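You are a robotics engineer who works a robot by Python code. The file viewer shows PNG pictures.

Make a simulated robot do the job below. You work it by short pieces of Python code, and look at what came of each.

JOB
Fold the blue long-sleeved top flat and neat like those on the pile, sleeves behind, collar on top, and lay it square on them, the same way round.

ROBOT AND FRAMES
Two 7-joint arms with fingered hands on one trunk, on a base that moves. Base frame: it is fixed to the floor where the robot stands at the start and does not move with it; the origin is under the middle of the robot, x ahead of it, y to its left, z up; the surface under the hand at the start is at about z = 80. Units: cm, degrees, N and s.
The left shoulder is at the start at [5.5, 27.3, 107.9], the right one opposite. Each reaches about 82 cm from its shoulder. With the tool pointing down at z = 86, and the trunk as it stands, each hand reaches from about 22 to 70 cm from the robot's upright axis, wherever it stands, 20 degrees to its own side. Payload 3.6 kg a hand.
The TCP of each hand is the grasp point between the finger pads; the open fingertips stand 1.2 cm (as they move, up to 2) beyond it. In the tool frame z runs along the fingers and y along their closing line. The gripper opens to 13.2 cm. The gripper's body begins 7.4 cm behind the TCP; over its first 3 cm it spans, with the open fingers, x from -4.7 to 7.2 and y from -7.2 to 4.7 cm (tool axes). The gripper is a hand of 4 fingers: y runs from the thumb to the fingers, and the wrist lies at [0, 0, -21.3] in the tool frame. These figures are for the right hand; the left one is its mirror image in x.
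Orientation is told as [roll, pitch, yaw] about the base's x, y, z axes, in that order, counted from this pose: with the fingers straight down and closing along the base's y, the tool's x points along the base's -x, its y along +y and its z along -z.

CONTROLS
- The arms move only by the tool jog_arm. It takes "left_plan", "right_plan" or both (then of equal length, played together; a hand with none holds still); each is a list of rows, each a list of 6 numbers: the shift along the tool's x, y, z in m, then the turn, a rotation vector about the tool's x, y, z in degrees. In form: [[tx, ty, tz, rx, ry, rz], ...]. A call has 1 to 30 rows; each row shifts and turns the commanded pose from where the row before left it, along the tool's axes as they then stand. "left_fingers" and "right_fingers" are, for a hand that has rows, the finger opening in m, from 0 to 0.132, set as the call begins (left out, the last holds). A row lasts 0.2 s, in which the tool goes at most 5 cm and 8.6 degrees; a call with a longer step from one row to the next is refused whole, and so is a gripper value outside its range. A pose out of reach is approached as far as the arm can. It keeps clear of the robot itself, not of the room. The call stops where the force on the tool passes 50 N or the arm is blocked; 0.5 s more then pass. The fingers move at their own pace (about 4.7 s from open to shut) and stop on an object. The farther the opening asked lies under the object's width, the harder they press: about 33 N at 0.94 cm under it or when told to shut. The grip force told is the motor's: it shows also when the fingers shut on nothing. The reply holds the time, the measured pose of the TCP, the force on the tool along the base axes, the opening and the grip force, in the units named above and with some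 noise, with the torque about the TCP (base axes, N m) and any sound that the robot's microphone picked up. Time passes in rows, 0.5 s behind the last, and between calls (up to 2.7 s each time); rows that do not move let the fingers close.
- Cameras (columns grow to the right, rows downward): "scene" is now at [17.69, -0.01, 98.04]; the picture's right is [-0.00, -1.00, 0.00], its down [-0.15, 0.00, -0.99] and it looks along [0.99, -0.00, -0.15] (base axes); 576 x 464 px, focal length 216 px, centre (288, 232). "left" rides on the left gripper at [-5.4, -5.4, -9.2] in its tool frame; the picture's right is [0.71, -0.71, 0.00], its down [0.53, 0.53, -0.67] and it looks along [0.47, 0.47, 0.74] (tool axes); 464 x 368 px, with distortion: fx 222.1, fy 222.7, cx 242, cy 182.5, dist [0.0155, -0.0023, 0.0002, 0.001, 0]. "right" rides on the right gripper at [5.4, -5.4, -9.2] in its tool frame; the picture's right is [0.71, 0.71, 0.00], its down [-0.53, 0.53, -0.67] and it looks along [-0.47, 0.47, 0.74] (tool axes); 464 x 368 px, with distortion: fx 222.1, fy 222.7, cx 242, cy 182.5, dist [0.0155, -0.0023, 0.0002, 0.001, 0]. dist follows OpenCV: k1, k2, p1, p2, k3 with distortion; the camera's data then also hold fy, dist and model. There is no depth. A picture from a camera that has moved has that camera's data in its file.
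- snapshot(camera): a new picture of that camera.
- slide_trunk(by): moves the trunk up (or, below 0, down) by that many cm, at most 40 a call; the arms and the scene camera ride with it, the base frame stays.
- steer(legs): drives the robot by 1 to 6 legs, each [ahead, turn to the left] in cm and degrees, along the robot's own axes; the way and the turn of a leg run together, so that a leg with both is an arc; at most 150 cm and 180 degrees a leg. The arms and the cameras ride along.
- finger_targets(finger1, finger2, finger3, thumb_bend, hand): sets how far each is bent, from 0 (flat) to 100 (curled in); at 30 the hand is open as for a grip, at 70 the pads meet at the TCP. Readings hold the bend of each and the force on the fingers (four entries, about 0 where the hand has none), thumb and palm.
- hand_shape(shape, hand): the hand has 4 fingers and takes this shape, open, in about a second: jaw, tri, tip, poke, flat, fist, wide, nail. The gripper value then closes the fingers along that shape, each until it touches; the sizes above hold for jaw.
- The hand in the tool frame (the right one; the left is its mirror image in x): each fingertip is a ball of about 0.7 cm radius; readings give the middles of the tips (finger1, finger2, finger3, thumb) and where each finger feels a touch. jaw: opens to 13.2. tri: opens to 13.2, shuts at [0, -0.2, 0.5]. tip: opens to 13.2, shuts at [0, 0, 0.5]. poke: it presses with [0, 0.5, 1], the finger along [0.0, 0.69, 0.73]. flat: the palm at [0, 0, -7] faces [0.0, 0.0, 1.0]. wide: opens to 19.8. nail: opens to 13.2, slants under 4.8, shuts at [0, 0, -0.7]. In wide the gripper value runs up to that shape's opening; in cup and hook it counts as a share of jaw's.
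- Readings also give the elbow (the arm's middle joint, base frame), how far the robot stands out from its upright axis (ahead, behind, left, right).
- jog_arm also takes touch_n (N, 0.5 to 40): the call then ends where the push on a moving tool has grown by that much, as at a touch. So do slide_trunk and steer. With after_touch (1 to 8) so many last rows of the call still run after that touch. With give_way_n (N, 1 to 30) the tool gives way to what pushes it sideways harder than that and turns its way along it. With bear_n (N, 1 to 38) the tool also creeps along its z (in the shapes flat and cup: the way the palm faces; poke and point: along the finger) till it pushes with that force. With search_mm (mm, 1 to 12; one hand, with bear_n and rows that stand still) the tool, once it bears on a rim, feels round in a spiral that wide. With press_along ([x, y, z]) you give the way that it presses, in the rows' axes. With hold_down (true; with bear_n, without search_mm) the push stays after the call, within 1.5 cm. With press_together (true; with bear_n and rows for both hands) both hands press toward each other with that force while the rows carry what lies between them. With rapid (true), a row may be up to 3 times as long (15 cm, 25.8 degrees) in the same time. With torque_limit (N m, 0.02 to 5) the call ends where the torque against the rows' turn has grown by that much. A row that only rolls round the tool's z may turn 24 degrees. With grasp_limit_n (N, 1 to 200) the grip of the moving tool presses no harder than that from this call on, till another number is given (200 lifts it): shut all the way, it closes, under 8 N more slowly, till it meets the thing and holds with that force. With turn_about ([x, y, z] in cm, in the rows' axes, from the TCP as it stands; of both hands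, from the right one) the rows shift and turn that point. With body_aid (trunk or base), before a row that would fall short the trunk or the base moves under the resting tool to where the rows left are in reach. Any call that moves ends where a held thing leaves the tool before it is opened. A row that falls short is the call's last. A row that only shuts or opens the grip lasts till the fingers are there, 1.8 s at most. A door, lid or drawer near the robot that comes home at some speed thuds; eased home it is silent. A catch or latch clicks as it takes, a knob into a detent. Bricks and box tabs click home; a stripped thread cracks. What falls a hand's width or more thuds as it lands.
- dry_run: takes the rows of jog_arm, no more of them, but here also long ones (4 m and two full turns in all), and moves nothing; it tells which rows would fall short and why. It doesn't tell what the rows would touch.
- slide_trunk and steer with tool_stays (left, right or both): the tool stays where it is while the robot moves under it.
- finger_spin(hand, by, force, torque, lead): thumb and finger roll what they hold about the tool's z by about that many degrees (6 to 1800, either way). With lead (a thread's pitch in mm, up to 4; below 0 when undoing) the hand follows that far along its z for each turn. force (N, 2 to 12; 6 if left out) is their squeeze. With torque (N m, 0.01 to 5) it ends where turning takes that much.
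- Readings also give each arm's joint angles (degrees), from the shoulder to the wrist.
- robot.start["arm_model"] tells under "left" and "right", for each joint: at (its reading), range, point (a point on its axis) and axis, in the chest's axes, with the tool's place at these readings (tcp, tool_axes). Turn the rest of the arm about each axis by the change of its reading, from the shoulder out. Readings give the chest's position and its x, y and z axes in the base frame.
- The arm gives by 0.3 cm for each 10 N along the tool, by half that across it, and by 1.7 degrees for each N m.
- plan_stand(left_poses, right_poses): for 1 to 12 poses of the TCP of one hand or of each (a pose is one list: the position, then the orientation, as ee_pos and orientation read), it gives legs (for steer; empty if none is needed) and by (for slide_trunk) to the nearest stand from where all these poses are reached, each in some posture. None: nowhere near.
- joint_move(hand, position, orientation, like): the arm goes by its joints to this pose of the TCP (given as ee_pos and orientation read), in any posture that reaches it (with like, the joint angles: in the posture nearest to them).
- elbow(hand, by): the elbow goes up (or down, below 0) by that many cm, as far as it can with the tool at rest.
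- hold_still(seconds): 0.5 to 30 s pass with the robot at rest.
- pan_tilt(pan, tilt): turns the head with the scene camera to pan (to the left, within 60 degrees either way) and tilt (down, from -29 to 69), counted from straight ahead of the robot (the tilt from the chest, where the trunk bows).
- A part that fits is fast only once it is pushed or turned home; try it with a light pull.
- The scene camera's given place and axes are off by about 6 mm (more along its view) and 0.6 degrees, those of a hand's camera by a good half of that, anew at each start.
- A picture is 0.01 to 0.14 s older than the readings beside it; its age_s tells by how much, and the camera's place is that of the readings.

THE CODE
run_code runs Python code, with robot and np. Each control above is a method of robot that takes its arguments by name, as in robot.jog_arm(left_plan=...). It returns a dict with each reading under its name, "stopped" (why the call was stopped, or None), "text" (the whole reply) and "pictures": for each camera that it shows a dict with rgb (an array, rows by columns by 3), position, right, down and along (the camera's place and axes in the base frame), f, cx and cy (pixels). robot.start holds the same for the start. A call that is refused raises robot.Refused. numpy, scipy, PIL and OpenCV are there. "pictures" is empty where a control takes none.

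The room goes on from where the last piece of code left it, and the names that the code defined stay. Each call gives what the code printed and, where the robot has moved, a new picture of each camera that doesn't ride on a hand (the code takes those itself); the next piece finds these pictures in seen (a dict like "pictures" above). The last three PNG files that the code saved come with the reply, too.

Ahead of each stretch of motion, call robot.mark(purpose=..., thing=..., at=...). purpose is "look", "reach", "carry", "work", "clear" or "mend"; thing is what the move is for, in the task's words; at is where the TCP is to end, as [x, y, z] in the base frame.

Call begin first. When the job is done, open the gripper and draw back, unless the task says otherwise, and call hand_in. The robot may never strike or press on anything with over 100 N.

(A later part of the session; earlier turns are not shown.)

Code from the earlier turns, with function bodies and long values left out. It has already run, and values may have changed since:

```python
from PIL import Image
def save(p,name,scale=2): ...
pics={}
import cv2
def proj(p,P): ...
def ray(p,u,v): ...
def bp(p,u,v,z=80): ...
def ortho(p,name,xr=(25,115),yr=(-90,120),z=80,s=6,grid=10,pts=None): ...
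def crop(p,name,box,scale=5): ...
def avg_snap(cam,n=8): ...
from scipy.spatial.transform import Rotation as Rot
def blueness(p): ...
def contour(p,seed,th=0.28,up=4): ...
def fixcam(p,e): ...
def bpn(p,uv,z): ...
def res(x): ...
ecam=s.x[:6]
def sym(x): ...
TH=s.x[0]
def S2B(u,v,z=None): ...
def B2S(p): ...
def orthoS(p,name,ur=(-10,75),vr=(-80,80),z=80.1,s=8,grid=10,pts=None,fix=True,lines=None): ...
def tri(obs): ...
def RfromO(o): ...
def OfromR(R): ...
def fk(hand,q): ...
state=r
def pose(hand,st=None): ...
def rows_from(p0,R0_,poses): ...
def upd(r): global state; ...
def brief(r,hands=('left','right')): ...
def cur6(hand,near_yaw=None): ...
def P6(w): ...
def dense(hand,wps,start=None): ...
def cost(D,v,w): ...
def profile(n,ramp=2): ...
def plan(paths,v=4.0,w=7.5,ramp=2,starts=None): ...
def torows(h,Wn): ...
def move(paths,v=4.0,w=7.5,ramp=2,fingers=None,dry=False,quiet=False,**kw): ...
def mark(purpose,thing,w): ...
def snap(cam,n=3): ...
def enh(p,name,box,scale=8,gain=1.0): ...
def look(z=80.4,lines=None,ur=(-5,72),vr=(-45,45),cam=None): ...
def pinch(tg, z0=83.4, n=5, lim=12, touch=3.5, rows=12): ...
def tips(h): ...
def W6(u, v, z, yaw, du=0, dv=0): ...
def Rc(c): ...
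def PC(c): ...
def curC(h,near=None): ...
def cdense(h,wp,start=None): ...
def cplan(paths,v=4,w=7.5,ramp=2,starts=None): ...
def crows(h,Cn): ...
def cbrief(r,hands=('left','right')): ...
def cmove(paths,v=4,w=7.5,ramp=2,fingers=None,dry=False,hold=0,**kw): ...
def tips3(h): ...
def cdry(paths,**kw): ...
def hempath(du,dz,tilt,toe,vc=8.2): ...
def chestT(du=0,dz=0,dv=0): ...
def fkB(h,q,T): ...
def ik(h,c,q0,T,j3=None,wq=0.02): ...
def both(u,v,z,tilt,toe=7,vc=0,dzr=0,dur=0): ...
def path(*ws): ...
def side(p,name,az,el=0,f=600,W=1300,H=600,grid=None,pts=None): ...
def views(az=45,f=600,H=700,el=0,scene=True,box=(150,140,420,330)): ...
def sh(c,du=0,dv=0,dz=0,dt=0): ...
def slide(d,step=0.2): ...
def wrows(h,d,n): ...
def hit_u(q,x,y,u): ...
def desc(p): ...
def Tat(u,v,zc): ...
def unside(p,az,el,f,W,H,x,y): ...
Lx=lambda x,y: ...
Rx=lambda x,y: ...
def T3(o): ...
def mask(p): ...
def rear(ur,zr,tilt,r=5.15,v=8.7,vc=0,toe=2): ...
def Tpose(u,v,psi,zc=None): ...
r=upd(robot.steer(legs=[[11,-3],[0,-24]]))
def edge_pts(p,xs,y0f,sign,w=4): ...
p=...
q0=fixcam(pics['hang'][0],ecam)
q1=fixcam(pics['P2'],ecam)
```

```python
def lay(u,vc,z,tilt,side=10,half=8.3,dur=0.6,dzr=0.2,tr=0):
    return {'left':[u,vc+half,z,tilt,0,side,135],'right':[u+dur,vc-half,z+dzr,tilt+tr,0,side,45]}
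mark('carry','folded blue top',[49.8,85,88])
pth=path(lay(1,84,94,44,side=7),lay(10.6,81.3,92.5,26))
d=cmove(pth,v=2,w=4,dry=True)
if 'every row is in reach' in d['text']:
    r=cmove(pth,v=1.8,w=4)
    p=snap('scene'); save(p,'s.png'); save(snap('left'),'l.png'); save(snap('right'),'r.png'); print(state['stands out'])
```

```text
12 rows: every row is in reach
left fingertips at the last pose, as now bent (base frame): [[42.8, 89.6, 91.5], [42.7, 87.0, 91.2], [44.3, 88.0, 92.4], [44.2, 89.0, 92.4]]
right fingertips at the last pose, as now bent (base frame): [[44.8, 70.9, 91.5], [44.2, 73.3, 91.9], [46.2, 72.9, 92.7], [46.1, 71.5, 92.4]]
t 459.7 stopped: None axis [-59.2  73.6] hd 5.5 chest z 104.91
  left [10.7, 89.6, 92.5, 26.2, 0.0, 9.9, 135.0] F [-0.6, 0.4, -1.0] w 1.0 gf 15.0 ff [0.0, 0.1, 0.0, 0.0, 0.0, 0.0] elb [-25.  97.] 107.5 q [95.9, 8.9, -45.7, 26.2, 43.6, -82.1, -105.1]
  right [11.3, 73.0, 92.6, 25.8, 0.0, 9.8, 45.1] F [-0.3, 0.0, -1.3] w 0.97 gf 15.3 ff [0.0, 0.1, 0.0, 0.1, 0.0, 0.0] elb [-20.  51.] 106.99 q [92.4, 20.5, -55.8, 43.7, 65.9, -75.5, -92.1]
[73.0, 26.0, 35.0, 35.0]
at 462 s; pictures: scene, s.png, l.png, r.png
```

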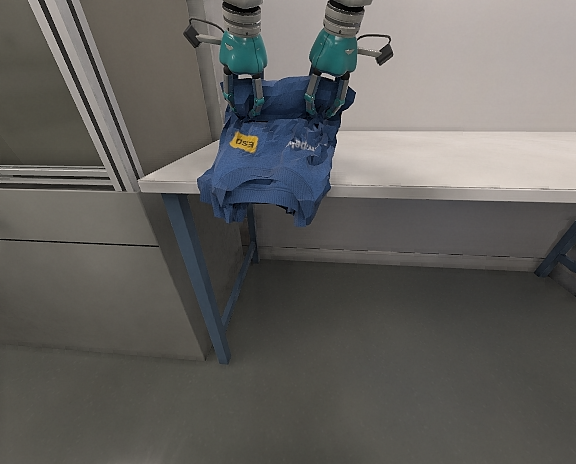

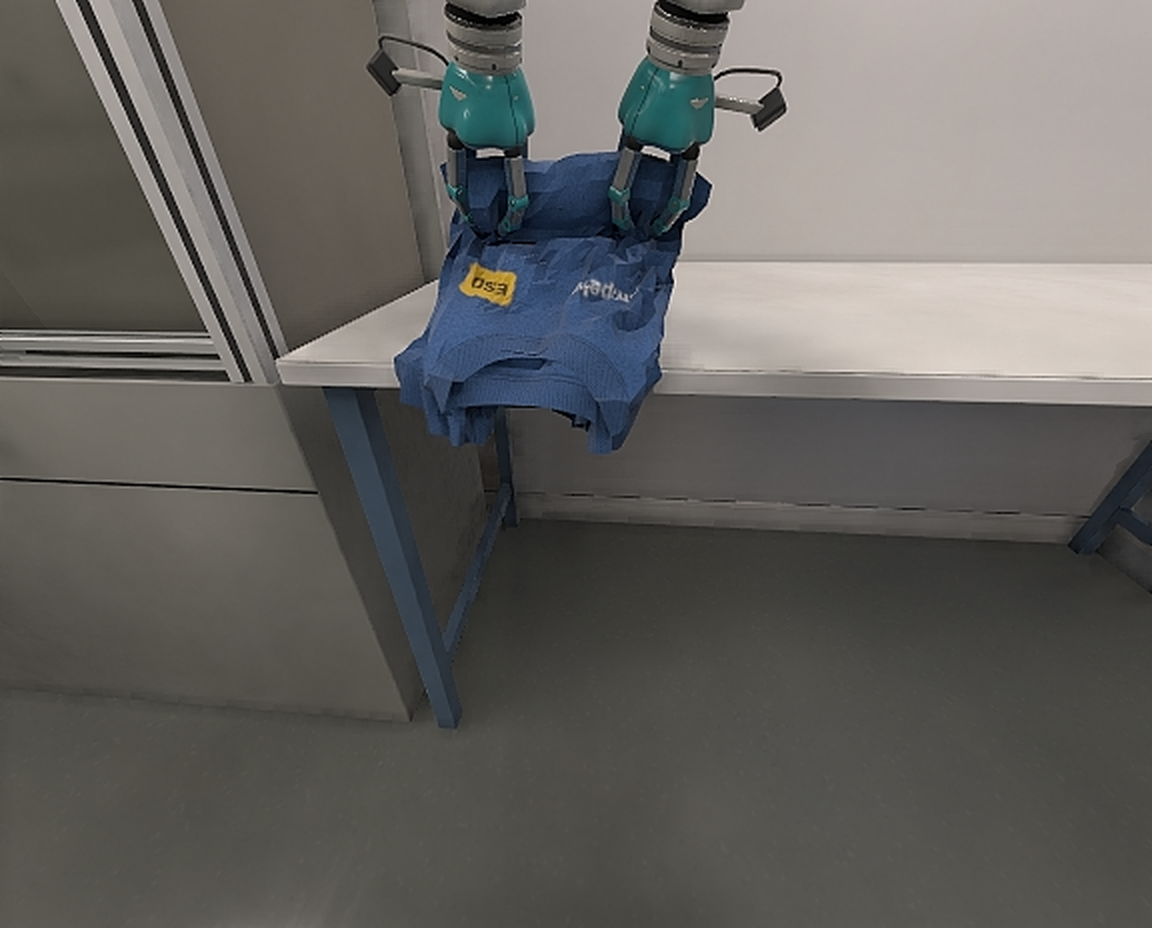

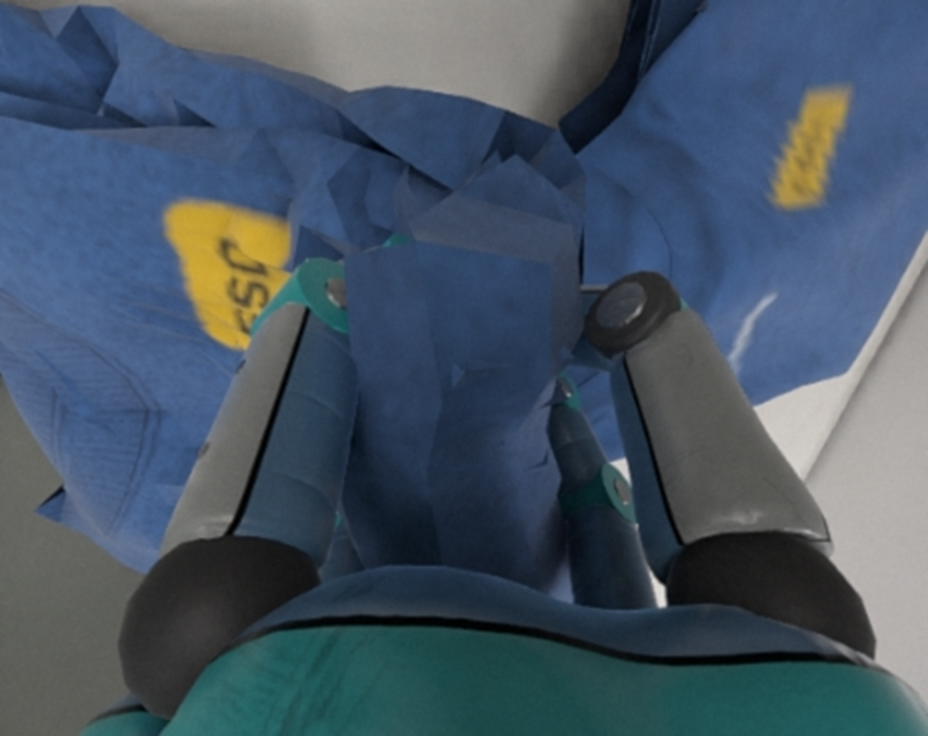

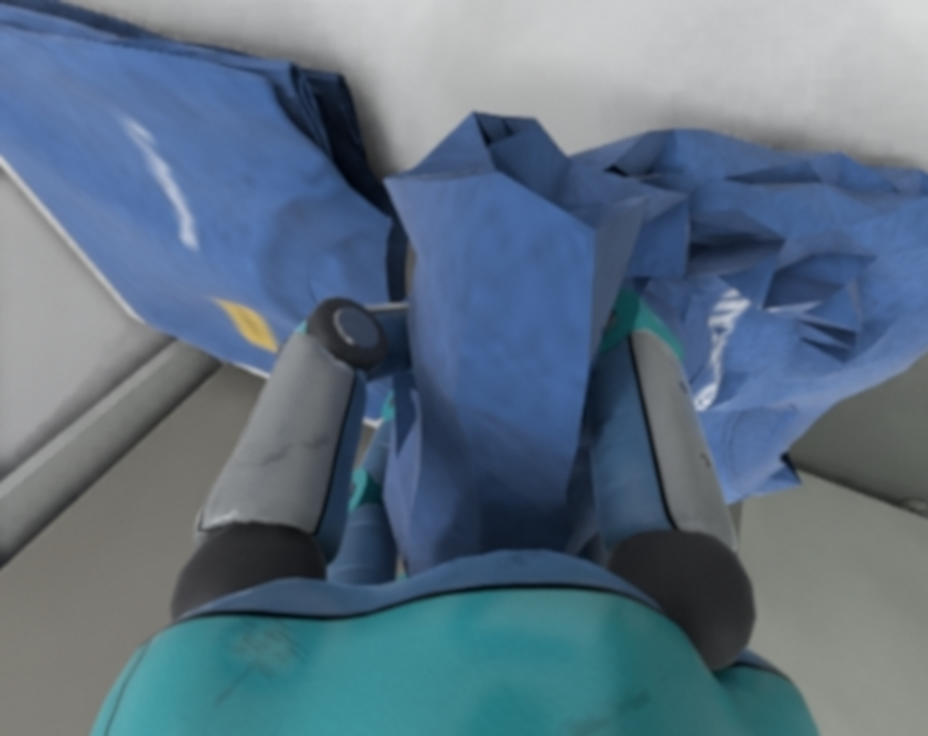

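```python
def pile_views(z=84,ur=(5,62),vr=(64,106),s=13,name='o1.png',lines=None):
    pl=snap('left'); pr=snap('right')
    a=orthoS(pl,None,ur=ur,vr=vr,z=z,s=s,grid=5,lines=lines); b=orthoS(pr,None,ur=ur,vr=vr,z=z+0.2,s=s,grid=5,lines=lines)
    Image.fromarray(np.hstack([a,b])).save(name); return pl,pr
pics['pv0']=pile_views(z=83,name='a.png')
r=upd(robot.steer(legs=[[20,0]])); cbrief(r)
pics['pv1']=pile_views(z=83.5); p=snap('scene'); crop(p,'s.png',(130,20,430,270),4)
```

```text
t 463.5 stopped: None axis [-39.7  75.5] hd 5.3 chest z 104.9
  left [30.3, 91.2, 92.4, 26.2, 0.0, 9.9, 135.0] F [-0.7, -0.5, -0.7] w 1.0 gf 14.5 ff [0.1, 0.0, 0.0, 0.0, 0.0, 0.0] elb [-6. 99.] 107.5 q [95.9, 8.9, -45.7, 26.1, 43.6, -82.0, -105.1]
  right [30.9, 74.6, 92.6, 25.8, 0.0, 9.8, 45.0] F [-0.1, -0.2, -0.9] w 0.97 gf 14.9 ff [0.0, 0.0, 0.0, 0.1, 0.0, 0.1] elb [-1. 53.] 106.99 q [92.4, 20.5, -55.8, 43.8, 65.8, -75.5, -91.9]
at 464 s; pictures: scene, a.png, o1.png, s.png
```

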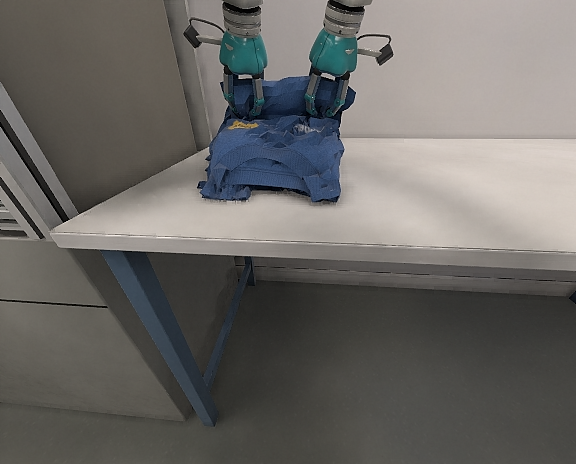

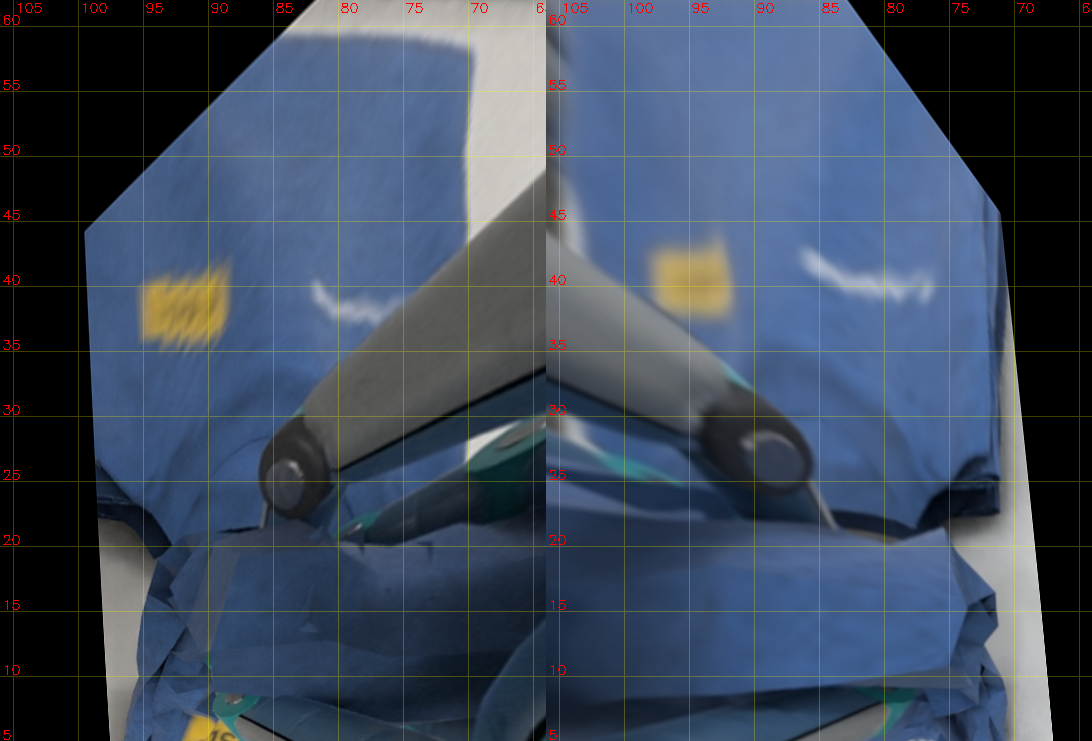

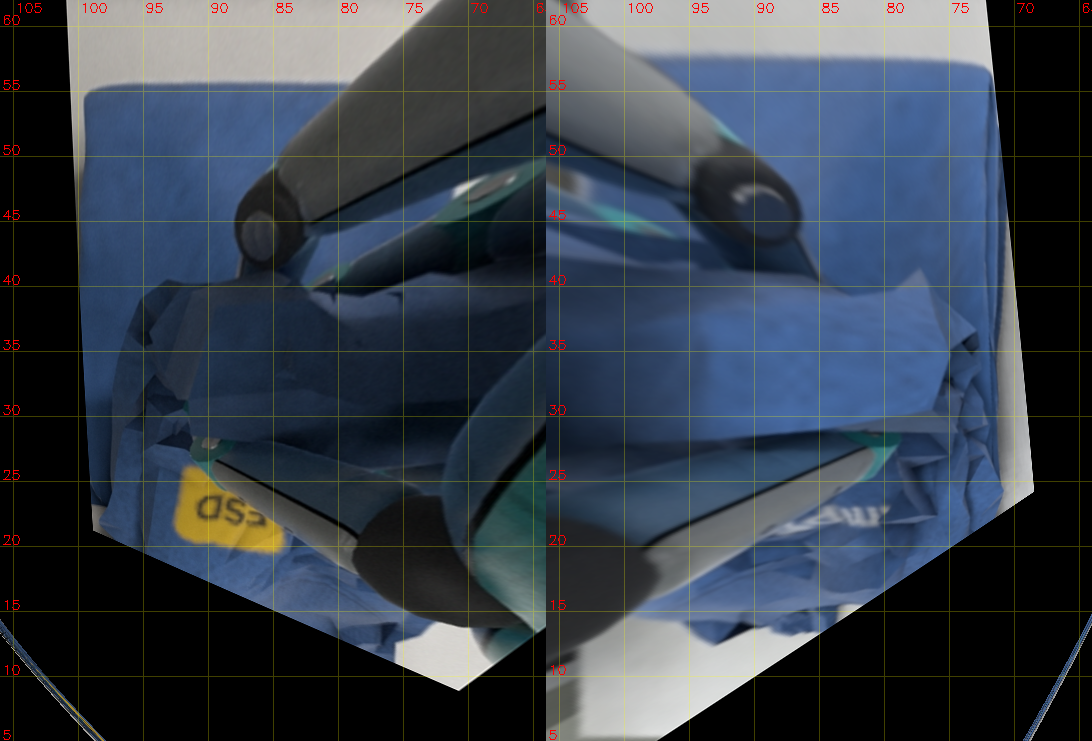

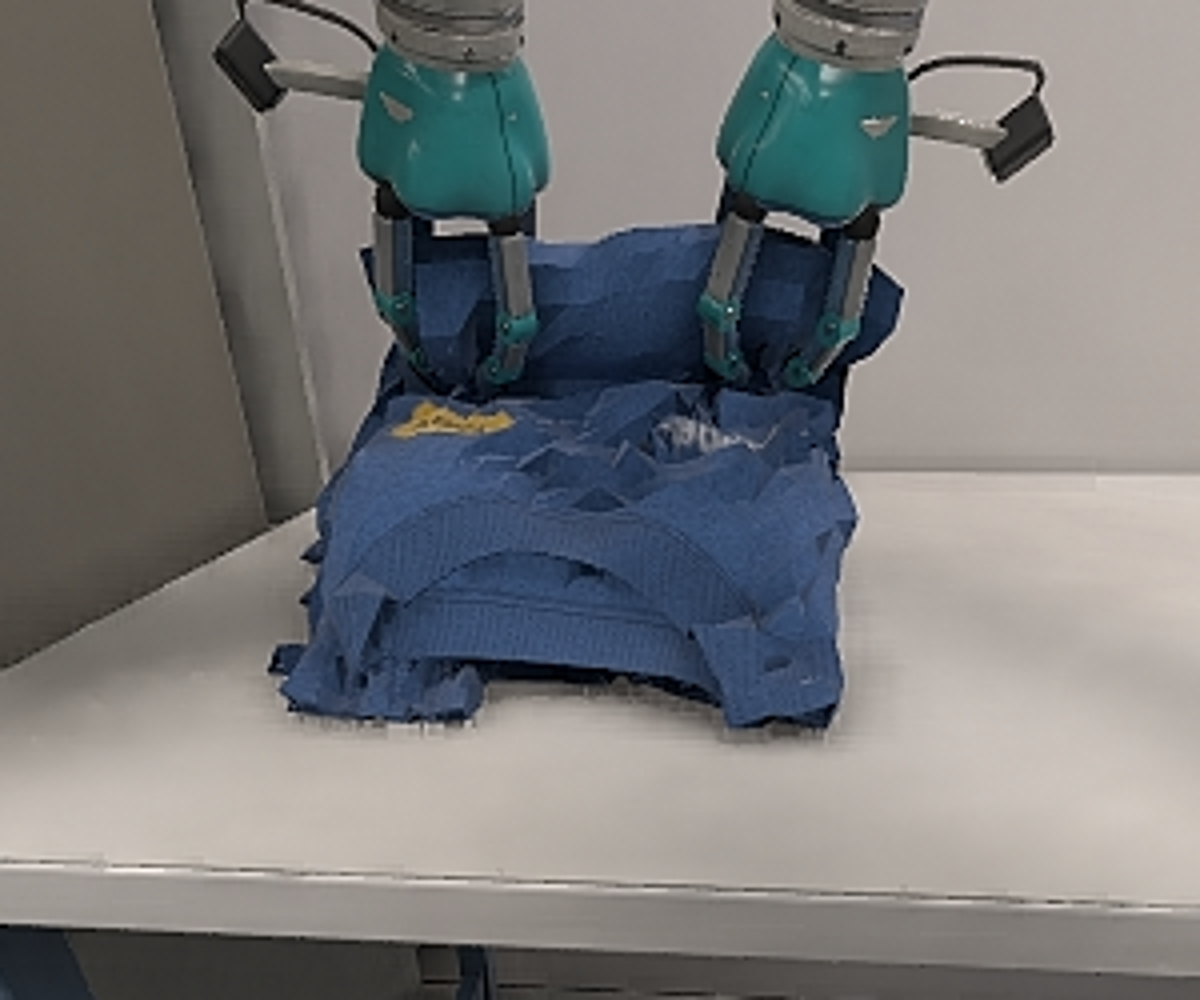

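```python
r=upd(robot.steer(legs=[[13,0]])); cbrief(r,())
L=curC('left',135); print(L)
pth=path(lay(L[0]+0.3,84.9,88.6,23))
d=cmove(pth,v=1,w=4,dry=True)
if 'every row is in reach' in d['text']:
    r=cmove(pth,v=0.8,w=3)
pics['pv2']=pile_views(z=84.3,ur=(10,62)); p=snap('scene'); pics['P3']=p; crop(p,'s.png',(130,40,430,270),4)
```

```text
t 465.4 stopped: None axis [-26.5  77.1] hd 5.3 chest z 104.91
[ 43.36168824  92.60716667  92.38        26.16795195   0.
  10.01394706 135.17726918]
6 rows: left hand would fall short: row 5 (row 5: the arm is stretched; short by 0.6 cm and 1.0 degrees; the last pose is in reach with the trunk moved by -5.0 cm; with body_aid the robot looks for a place from which the rows are in reach)
left fingertips at the last pose, as now bent (base frame): [[75.3, 95.4, 87.8], [75.3, 92.8, 87.4], [76.8, 93.9, 88.6], [76.8, 94.8, 88.6]]
right fingertips at the last pose, as now bent (base frame): [[77.4, 76.8, 87.7], [76.8, 79.1, 88.0], [78.8, 78.7, 88.9], [78.8, 77.3, 88.6]]
at 466 s; pictures: scene, o1.png, s.png
```

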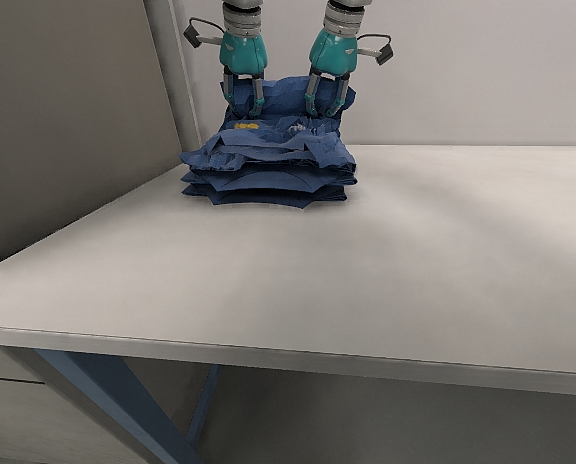

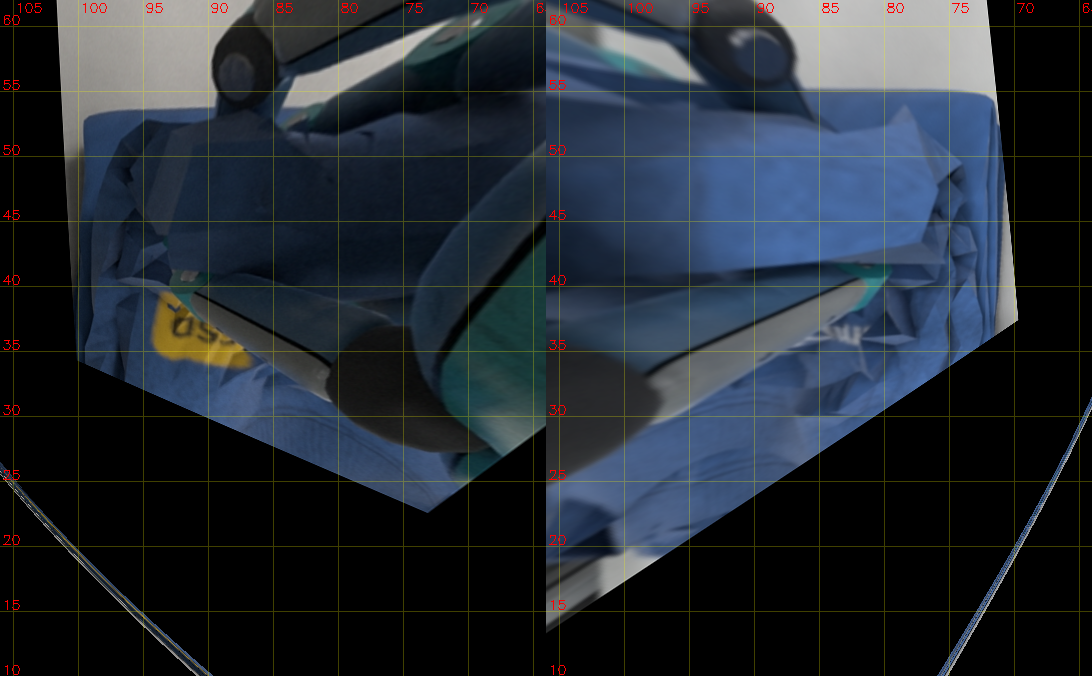

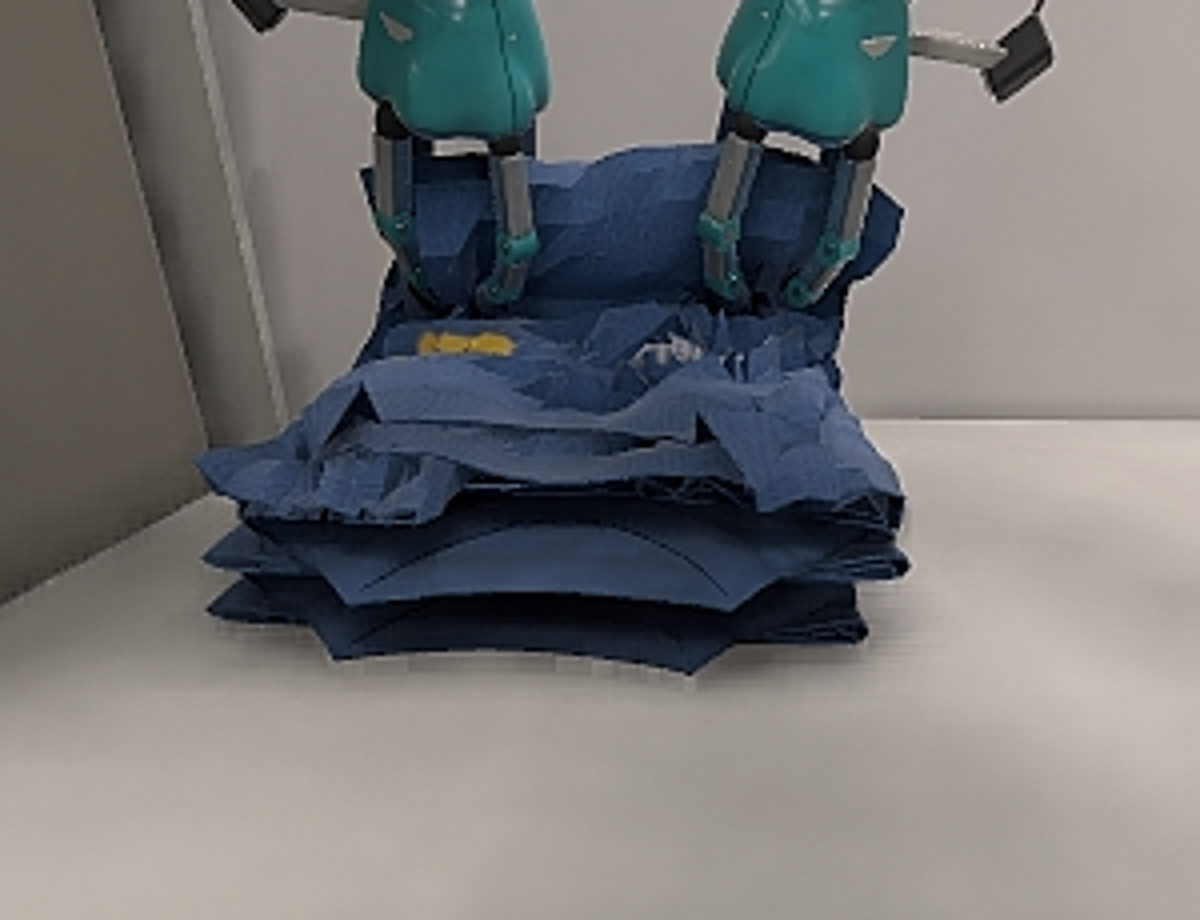

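```python
pth=path(lay(43.3,84.2,88.6,26,half=8.4))
d=cmove(pth,v=1,w=4,dry=True)
if 'every row is in reach' in d['text']:
    r=cmove(pth,v=0.8,w=3)
    r=upd(robot.steer(legs=[[3.8,0]])); cbrief(r)
    pics['pv3']=pile_views(z=84.6,ur=(10,62)); p=snap('scene'); pics['P4']=p; crop(p,'s.png',(130,50,430,280),4)
```

```text
6 rows: every row is in reach
left fingertips at the last pose, as now bent (base frame): [[75.0, 94.8, 87.7], [75.0, 92.1, 87.3], [76.4, 93.2, 88.6], [76.5, 94.2, 88.6]]
right fingertips at the last pose, as now bent (base frame): [[77.2, 75.9, 87.6], [76.5, 78.2, 88.1], [78.5, 77.9, 89.0], [78.5, 76.5, 88.6]]
t 468.0 stopped: None axis [-26.5  77.1] hd 5.3 chest z 104.92
  left [43.2, 92.5, 89.2, 26.7, 0.0, 10.0, 135.1] F [0.9, -0.1, 5.9] w 1.02 gf 15.2 ff [0.1, 0.0, 0.0, 0.0, 0.0, 0.0] elb [  7. 101.] 105.32 q [91.8, 8.8, -46.5, 29.1, 42.0, -79.9, -102.9]
  right [43.9, 75.8, 89.3, 26.4, 0.0, 10.0, 45.1] F [2.0, -1.4, 7.3] w 1.0 gf 14.5 ff [0.0, 0.0, 0.1, 0.0, 0.1, 0.0] elb [13. 54.] 104.9 q [88.8, 20.5, -56.5, 45.9, 63.8, -72.5, -90.5]
t 469.4 stopped: None axis [-23.2  77.5] hd 5.7 chest z 104.93
  left [46.9, 92.8, 89.0, 26.3, 0.0, 9.9, 135.0] F [-3.3, -0.8, 4.1] w 1.02 gf 15.4 ff [0.0, 0.0, 0.0, 0.0, 0.0, 0.0] elb [ 11. 101.] 105.19 q [91.8, 8.7, -46.5, 28.9, 42.2, -80.1, -103.1]
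  right [47.4, 76.2, 89.2, 25.8, 0.0, 10.1, 45.3] F [-2.7, -0.6, 4.5] w 1.0 gf 15.1 ff [0.0, 0.0, 0.0, 0.1, 0.0, 0.0] elb [16. 54.] 104.91 q [88.7, 20.5, -56.5, 45.9, 64.1, -72.9, -90.7]
at 470 s; pictures: scene, o1.png, s.png
```

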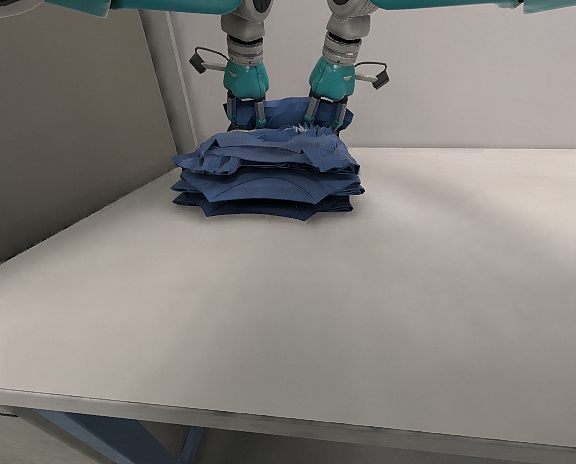

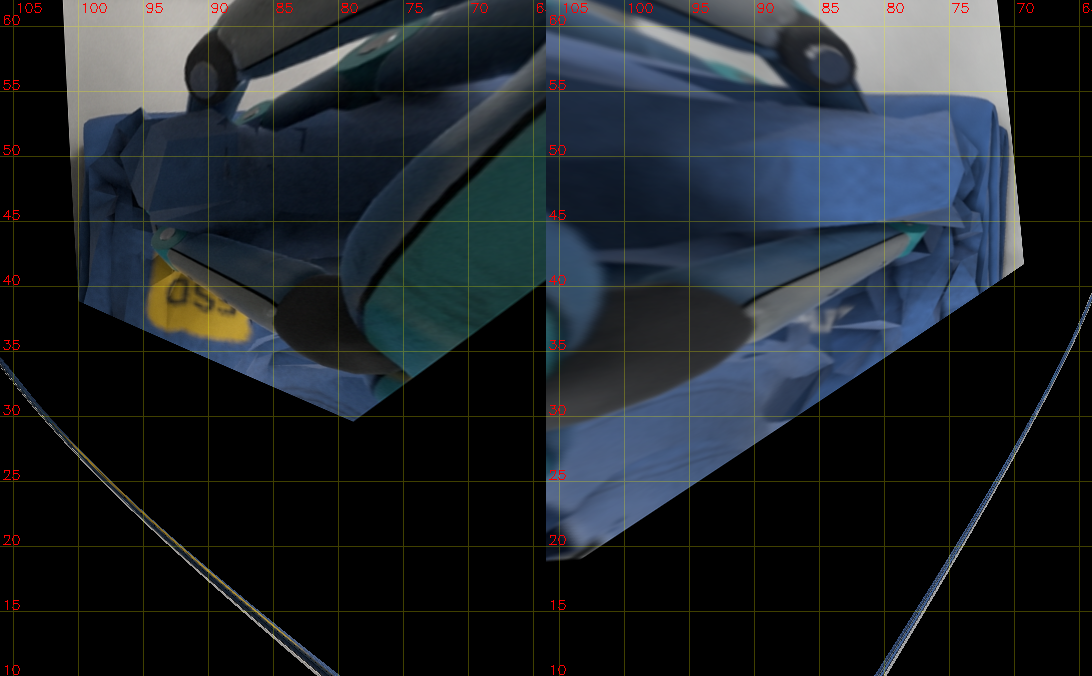

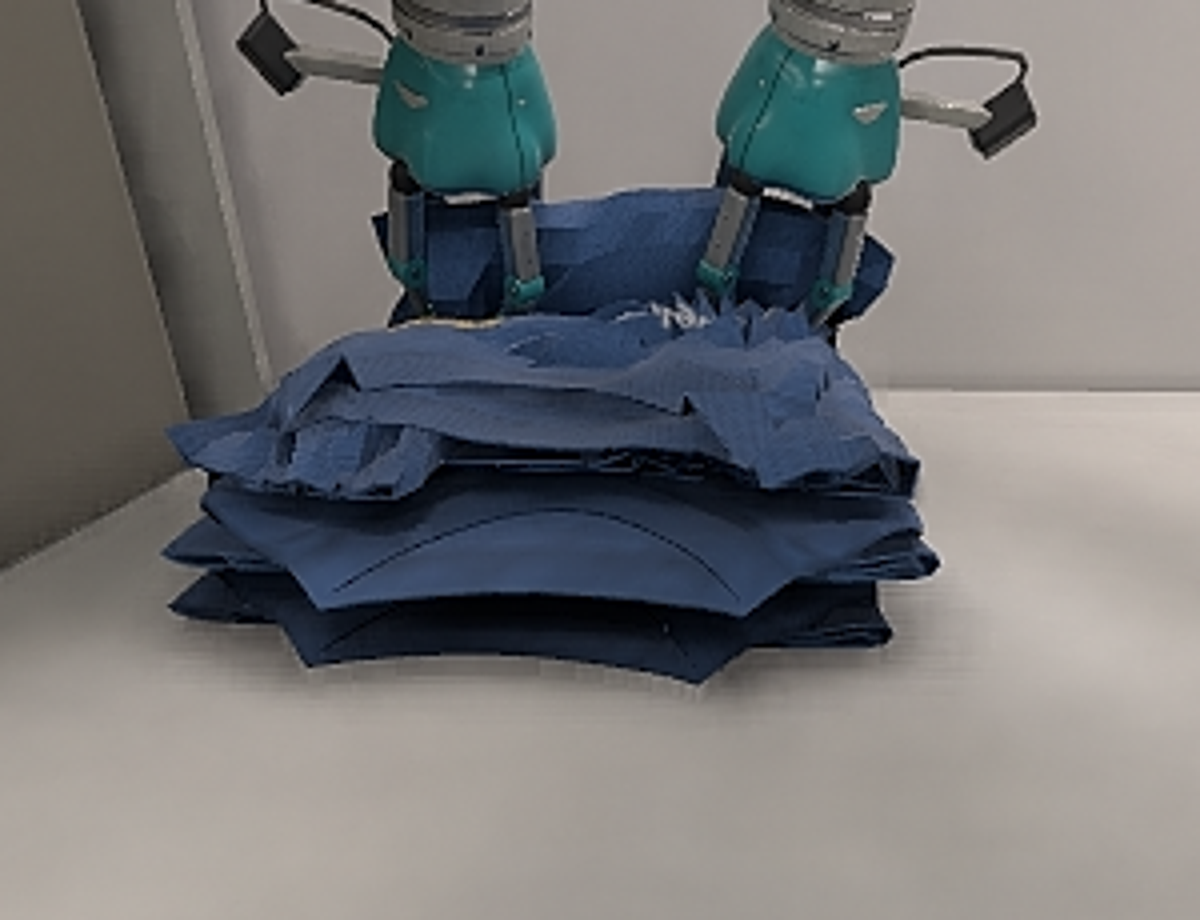

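```python
mark('clear','let go of the folded blue top',[52,84.6,93])
pth=path(lay(47.6,84.55,89.9,28.5,half=8.4,dur=0.55),lay(48.8,84.55,90.4,32,half=8.4,dur=0.55))
pth2=path(lay(51.8,84.6,92.4,43,half=8.6,dur=0.55))
d=cmove({h:pth[h]+pth2[h] for h in pth},v=1,w=4,dry=True)
if 'every row is in reach' in d['text']:
    r=cmove(pth,v=0.35,w=1,ramp=1,fingers={'left':7,'right':7},hold=2)
    pl=snap('left'); pr=snap('right'); save(pl,'l.png'); save(pr,'r.png'); p=snap('scene'); crop(p,'s.png',(130,50,430,280),4)
```

```text
9 rows: every row is in reach
left fingertips at the last pose, as now bent (base frame): [[83.9, 96.0, 91.2], [84.0, 93.4, 90.8], [85.0, 94.4, 92.4], [85.1, 95.4, 92.4]]
right fingertips at the last pose, as now bent (base frame): [[86.1, 76.8, 91.1], [85.4, 79.0, 91.4], [87.0, 78.7, 92.8], [87.1, 77.3, 92.4]]
t 472.8 stopped: None axis [-23.2  77.5] hd 5.7 chest z 104.9
  left [49.0, 93.0, 90.3, 31.8, 0.0, 10.0, 135.0] F [-0.9, 0.3, 0.2] w 7.0 gf 0.1 ff [0.1, 0.0, 0.1, 0.0, 0.0, 0.1] elb [ 11. 100.] 105.81 q [93.0, 8.2, -46.9, 26.2, 40.0, -74.5, -102.6]
  right [49.5, 76.2, 90.5, 31.9, 0.0, 10.1, 45.1] F [0.1, -0.8, 0.4] w 7.03 gf 0.0 ff [0.0, 0.0, 0.1, 0.0, 0.1, 0.1] elb [16. 54.] 105.21 q [89.2, 20.8, -57.1, 45.9, 60.4, -68.5, -90.1]
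at 473 s; pictures: scene, l.png, r.png, s.png
```

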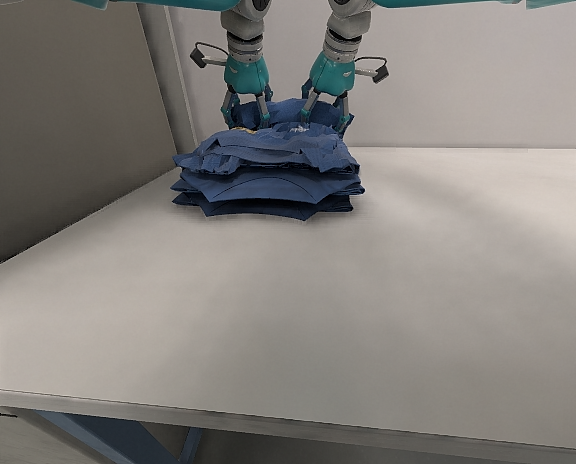

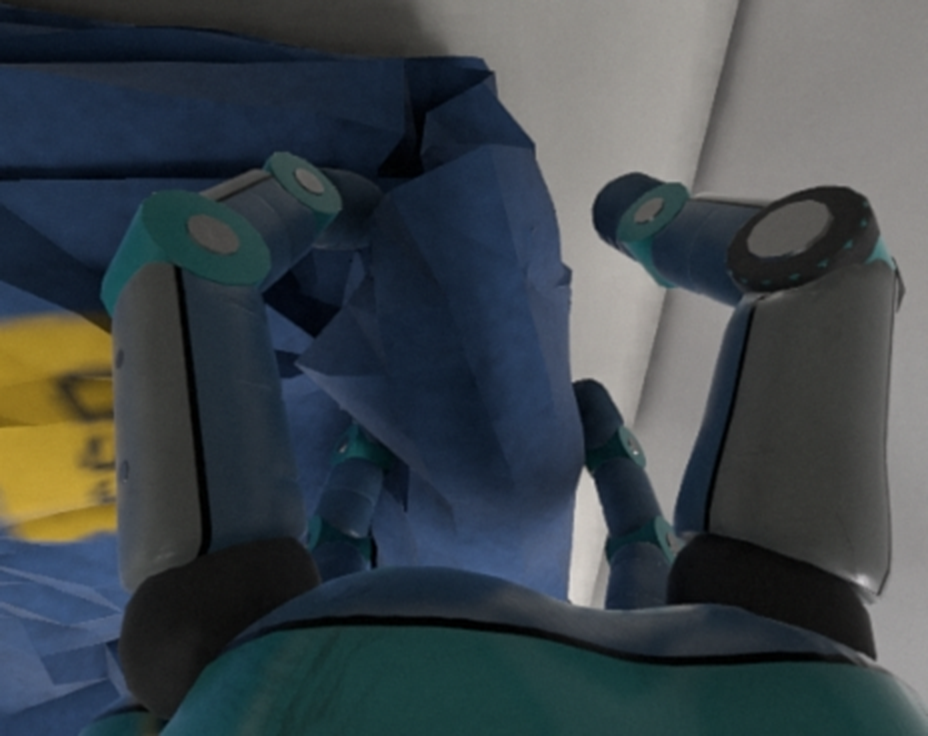

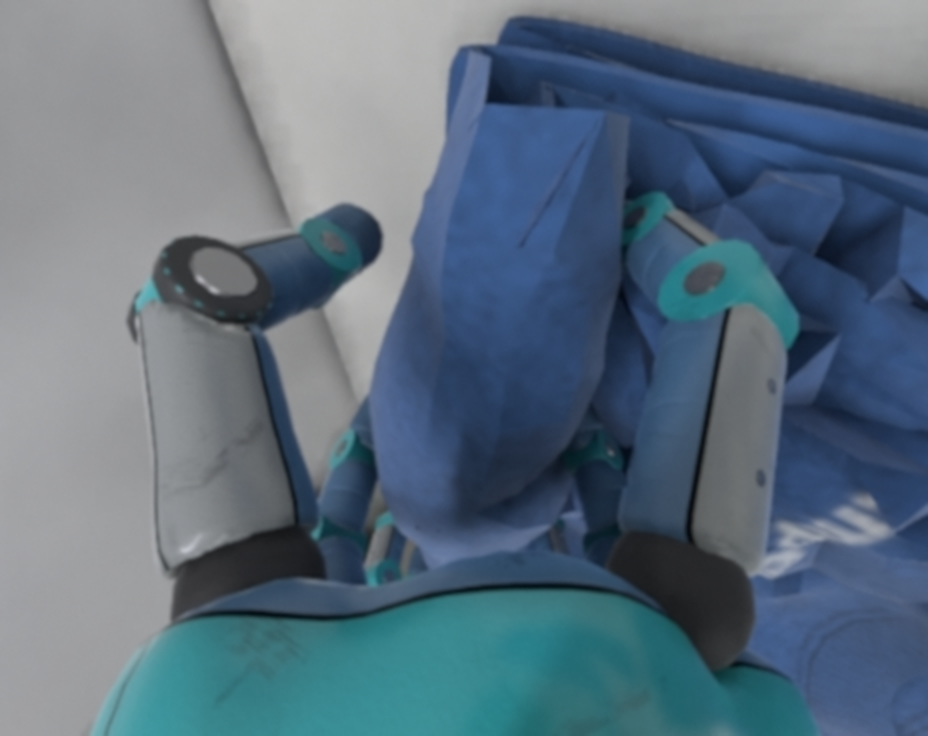

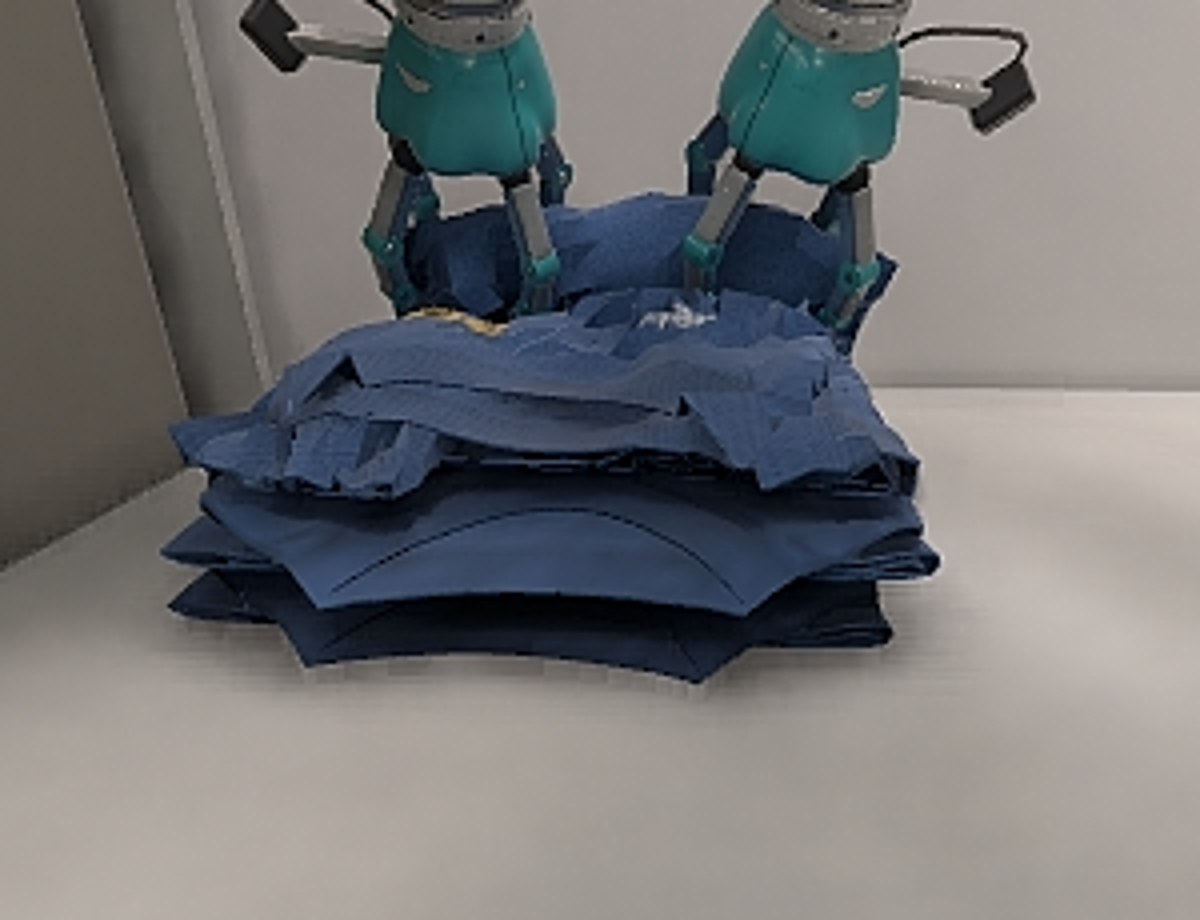

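```python
mark('work','lay the fold of the blue top flat',[52,84.6,92])
r=cmove(path(lay(52.0,84.6,92.0,43.5,half=8.6,dur=0.55)),v=0.6,w=2,ramp=1,fingers={'left':8,'right':8},hold=1)
pl=snap('left'); pr=snap('right'); save(pl,'l.png'); save(pr,'r.png'); p=snap('scene'); crop(p,'s.png',(130,50,430,280),4); print(tips3('left'),tips3('right'))
```

```text
t 474.9 stopped: None axis [-23.2  77.5] hd 5.7 chest z 104.9
  left [52.0, 93.2, 92.0, 43.7, 0.0, 10.1, 134.9] F [0.5, 0.3, 0.0] w 7.97 gf 0.0 ff [0.0, 0.0, 0.0, 0.0, 0.1, 0.0] elb [ 11. 102.] 104.79 q [90.9, 10.2, -49.4, 31.5, 33.6, -66.2, -95.5]
  right [52.6, 76.1, 92.2, 43.3, 0.0, 10.1, 45.0] F [0.0, -1.0, 0.1] w 7.95 gf 0.0 ff [0.1, 0.1, 0.1, 0.1, 0.1, 0.1] elb [16. 53.] 104.91 q [88.7, 21.7, -59.2, 47.5, 52.3, -59.8, -86.7]
[[49.5 96.5 89.7]
 [50.4 90.1 88.9]
 [55.1 90.  93.5]
 [54.3 96.6 94.4]] [[50.9 72.8 89.1]
 [50.2 79.4 90. ]
 [55.  79.4 94.6]
 [55.7 73.  93.7]]
at 475 s; pictures: scene, l.png, r.png, s.png
```

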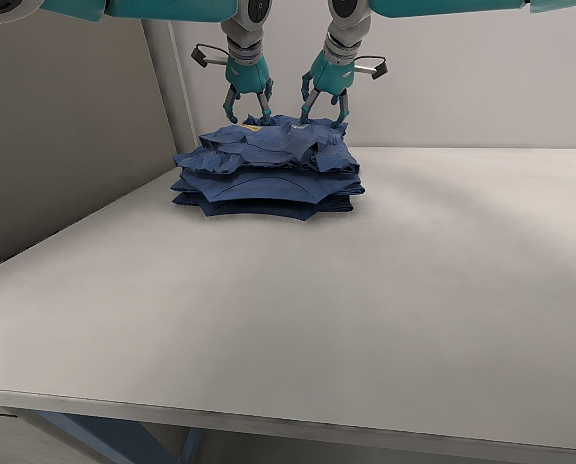

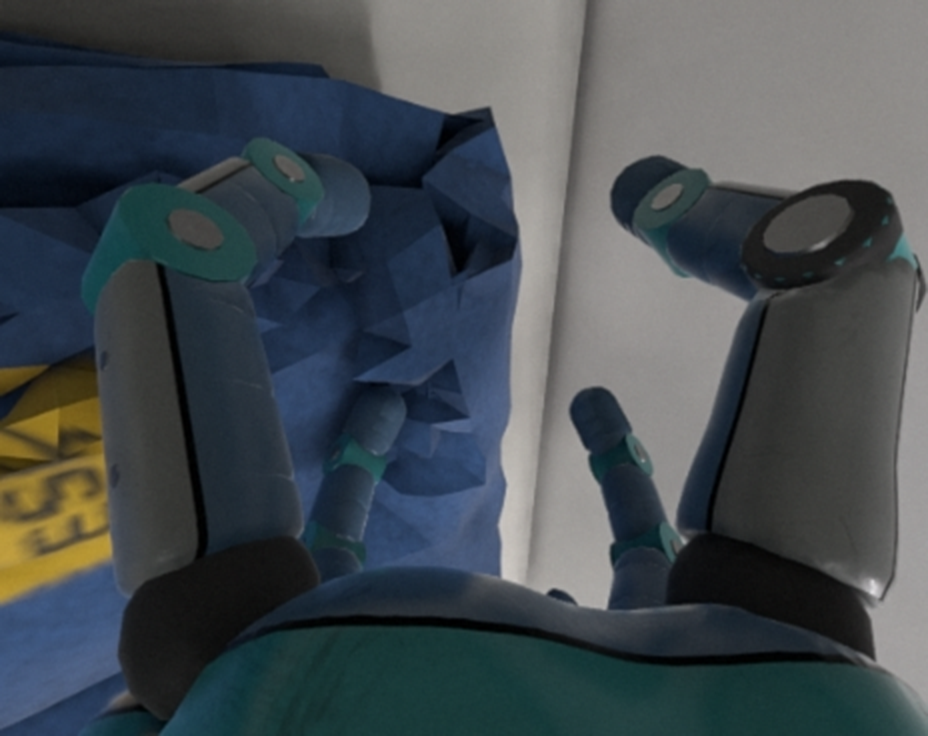

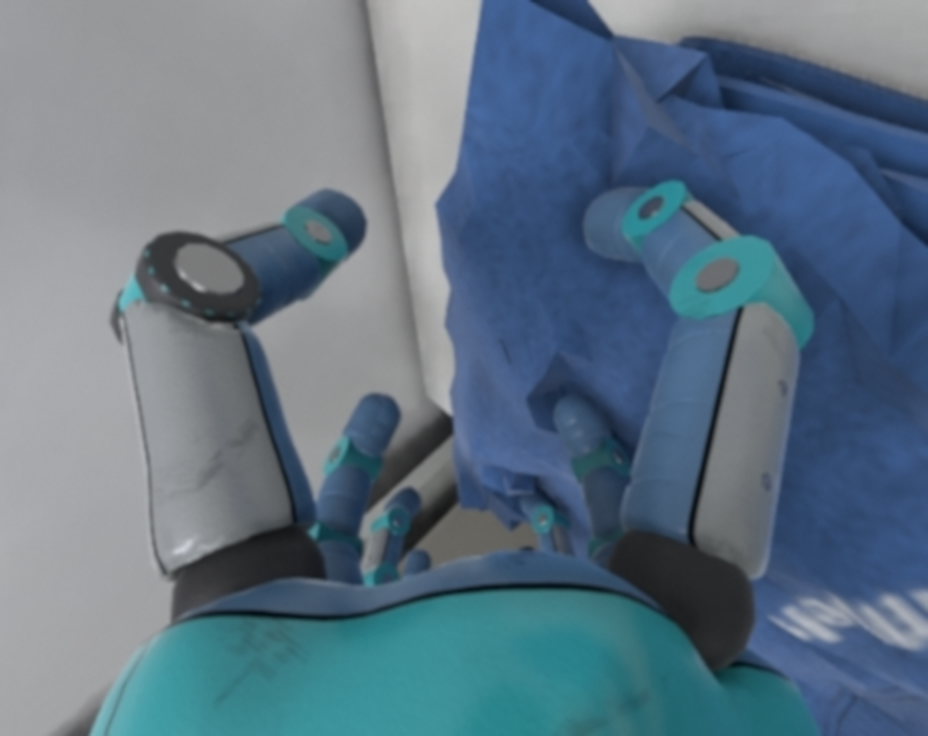

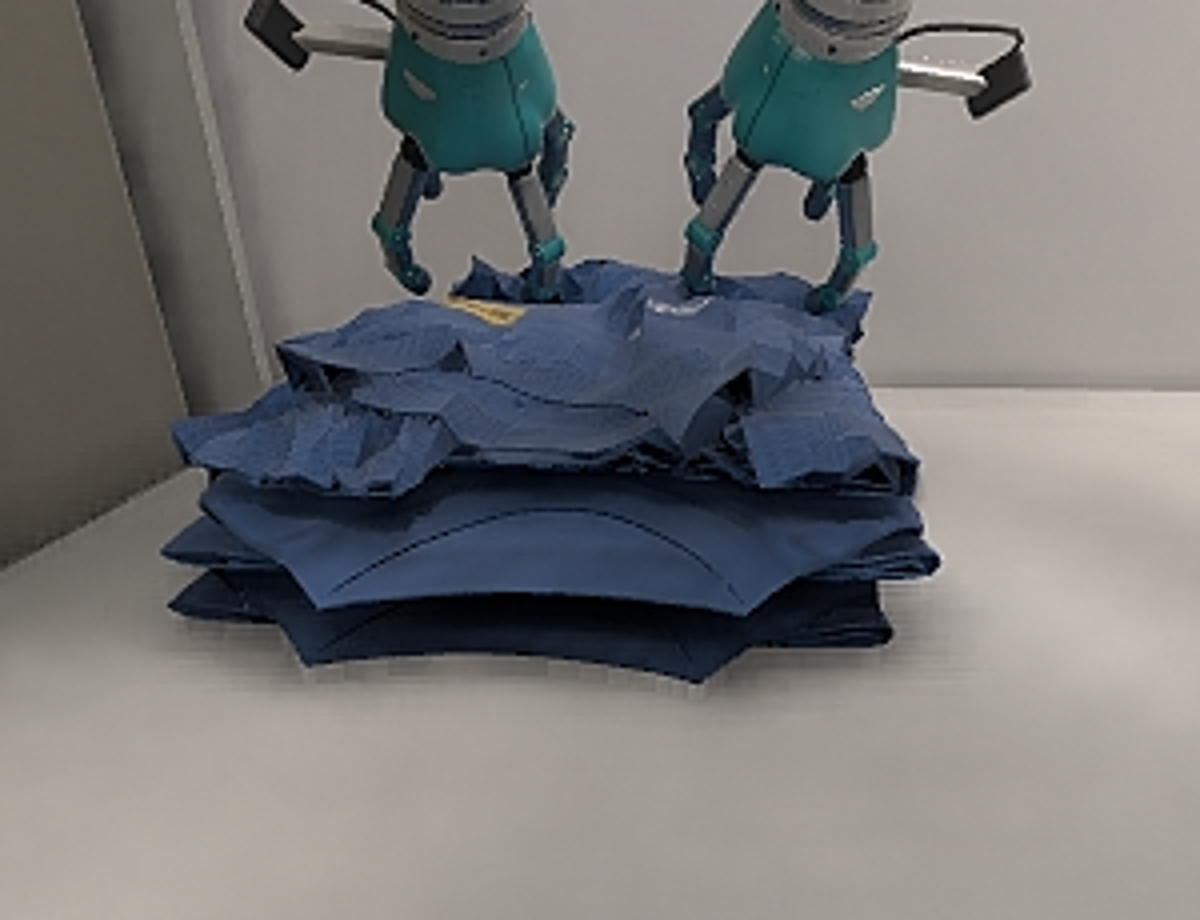

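```python
mark('clear','folded blue top on the pile',[40,83.5,108])
r=upd(robot.slide_trunk(by=16)); cbrief(r)
pics['pv4']=pile_views(z=88,ur=(10,65),name='a.png')
r=upd(robot.steer(legs=[[-12,0]])); cbrief(r)
pics['pv5']=pile_views(z=88,ur=(10,65),name='b.png'); p=snap('scene'); pics['P5']=p; crop(p,'s.png',(170,130,390,300),5)
```

```text
t 477.8 stopped: None axis [-23.2  77.5] hd 5.7 chest z 121.02
  left [51.8, 93.2, 109.2, 44.6, 0.0, 10.1, 134.7] F [0.8, 0.4, 0.2] w 8.0 gf 0.1 ff [0.0, 0.0, 0.0, 0.0, 0.1, 0.0] elb [ 9. 98.] 123.0 q [91.7, 2.5, -35.0, 15.4, 23.3, -59.8, -103.2]
  right [52.7, 76.0, 108.0, 43.5, 0.0, 10.0, 45.1] F [0.3, -1.2, -0.1] w 7.95 gf 0.2 ff [0.1, 0.0, 0.0, 0.0, 0.0, 0.1] elb [14. 56.] 119.5 q [82.8, 13.4, -42.8, 37.8, 40.4, -60.6, -96.2]
t 479.6 stopped: None axis [-34.8  76.1] hd 5.2 chest z 121.02
  left [40.0, 92.0, 109.3, 44.7, 0.0, 10.0, 134.7] F [0.3, 0.6, -0.4] w 8.0 gf 0.1 ff [0.1, 0.0, 0.0, 0.0, 0.0, 0.0] elb [-3. 97.] 123.09 q [91.7, 2.6, -34.9, 15.5, 23.4, -59.9, -103.3]
  right [40.8, 74.8, 108.1, 43.5, 0.0, 9.9, 45.0] F [0.1, -1.1, 0.5] w 7.95 gf 0.1 ff [0.1, 0.0, 0.0, 0.0, 0.1, 0.0] elb [ 2. 55.] 119.58 q [82.8, 13.5, -42.9, 37.9, 40.4, -60.7, -96.2]
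at 480 s; pictures: scene, a.png, b.png, s.png
```

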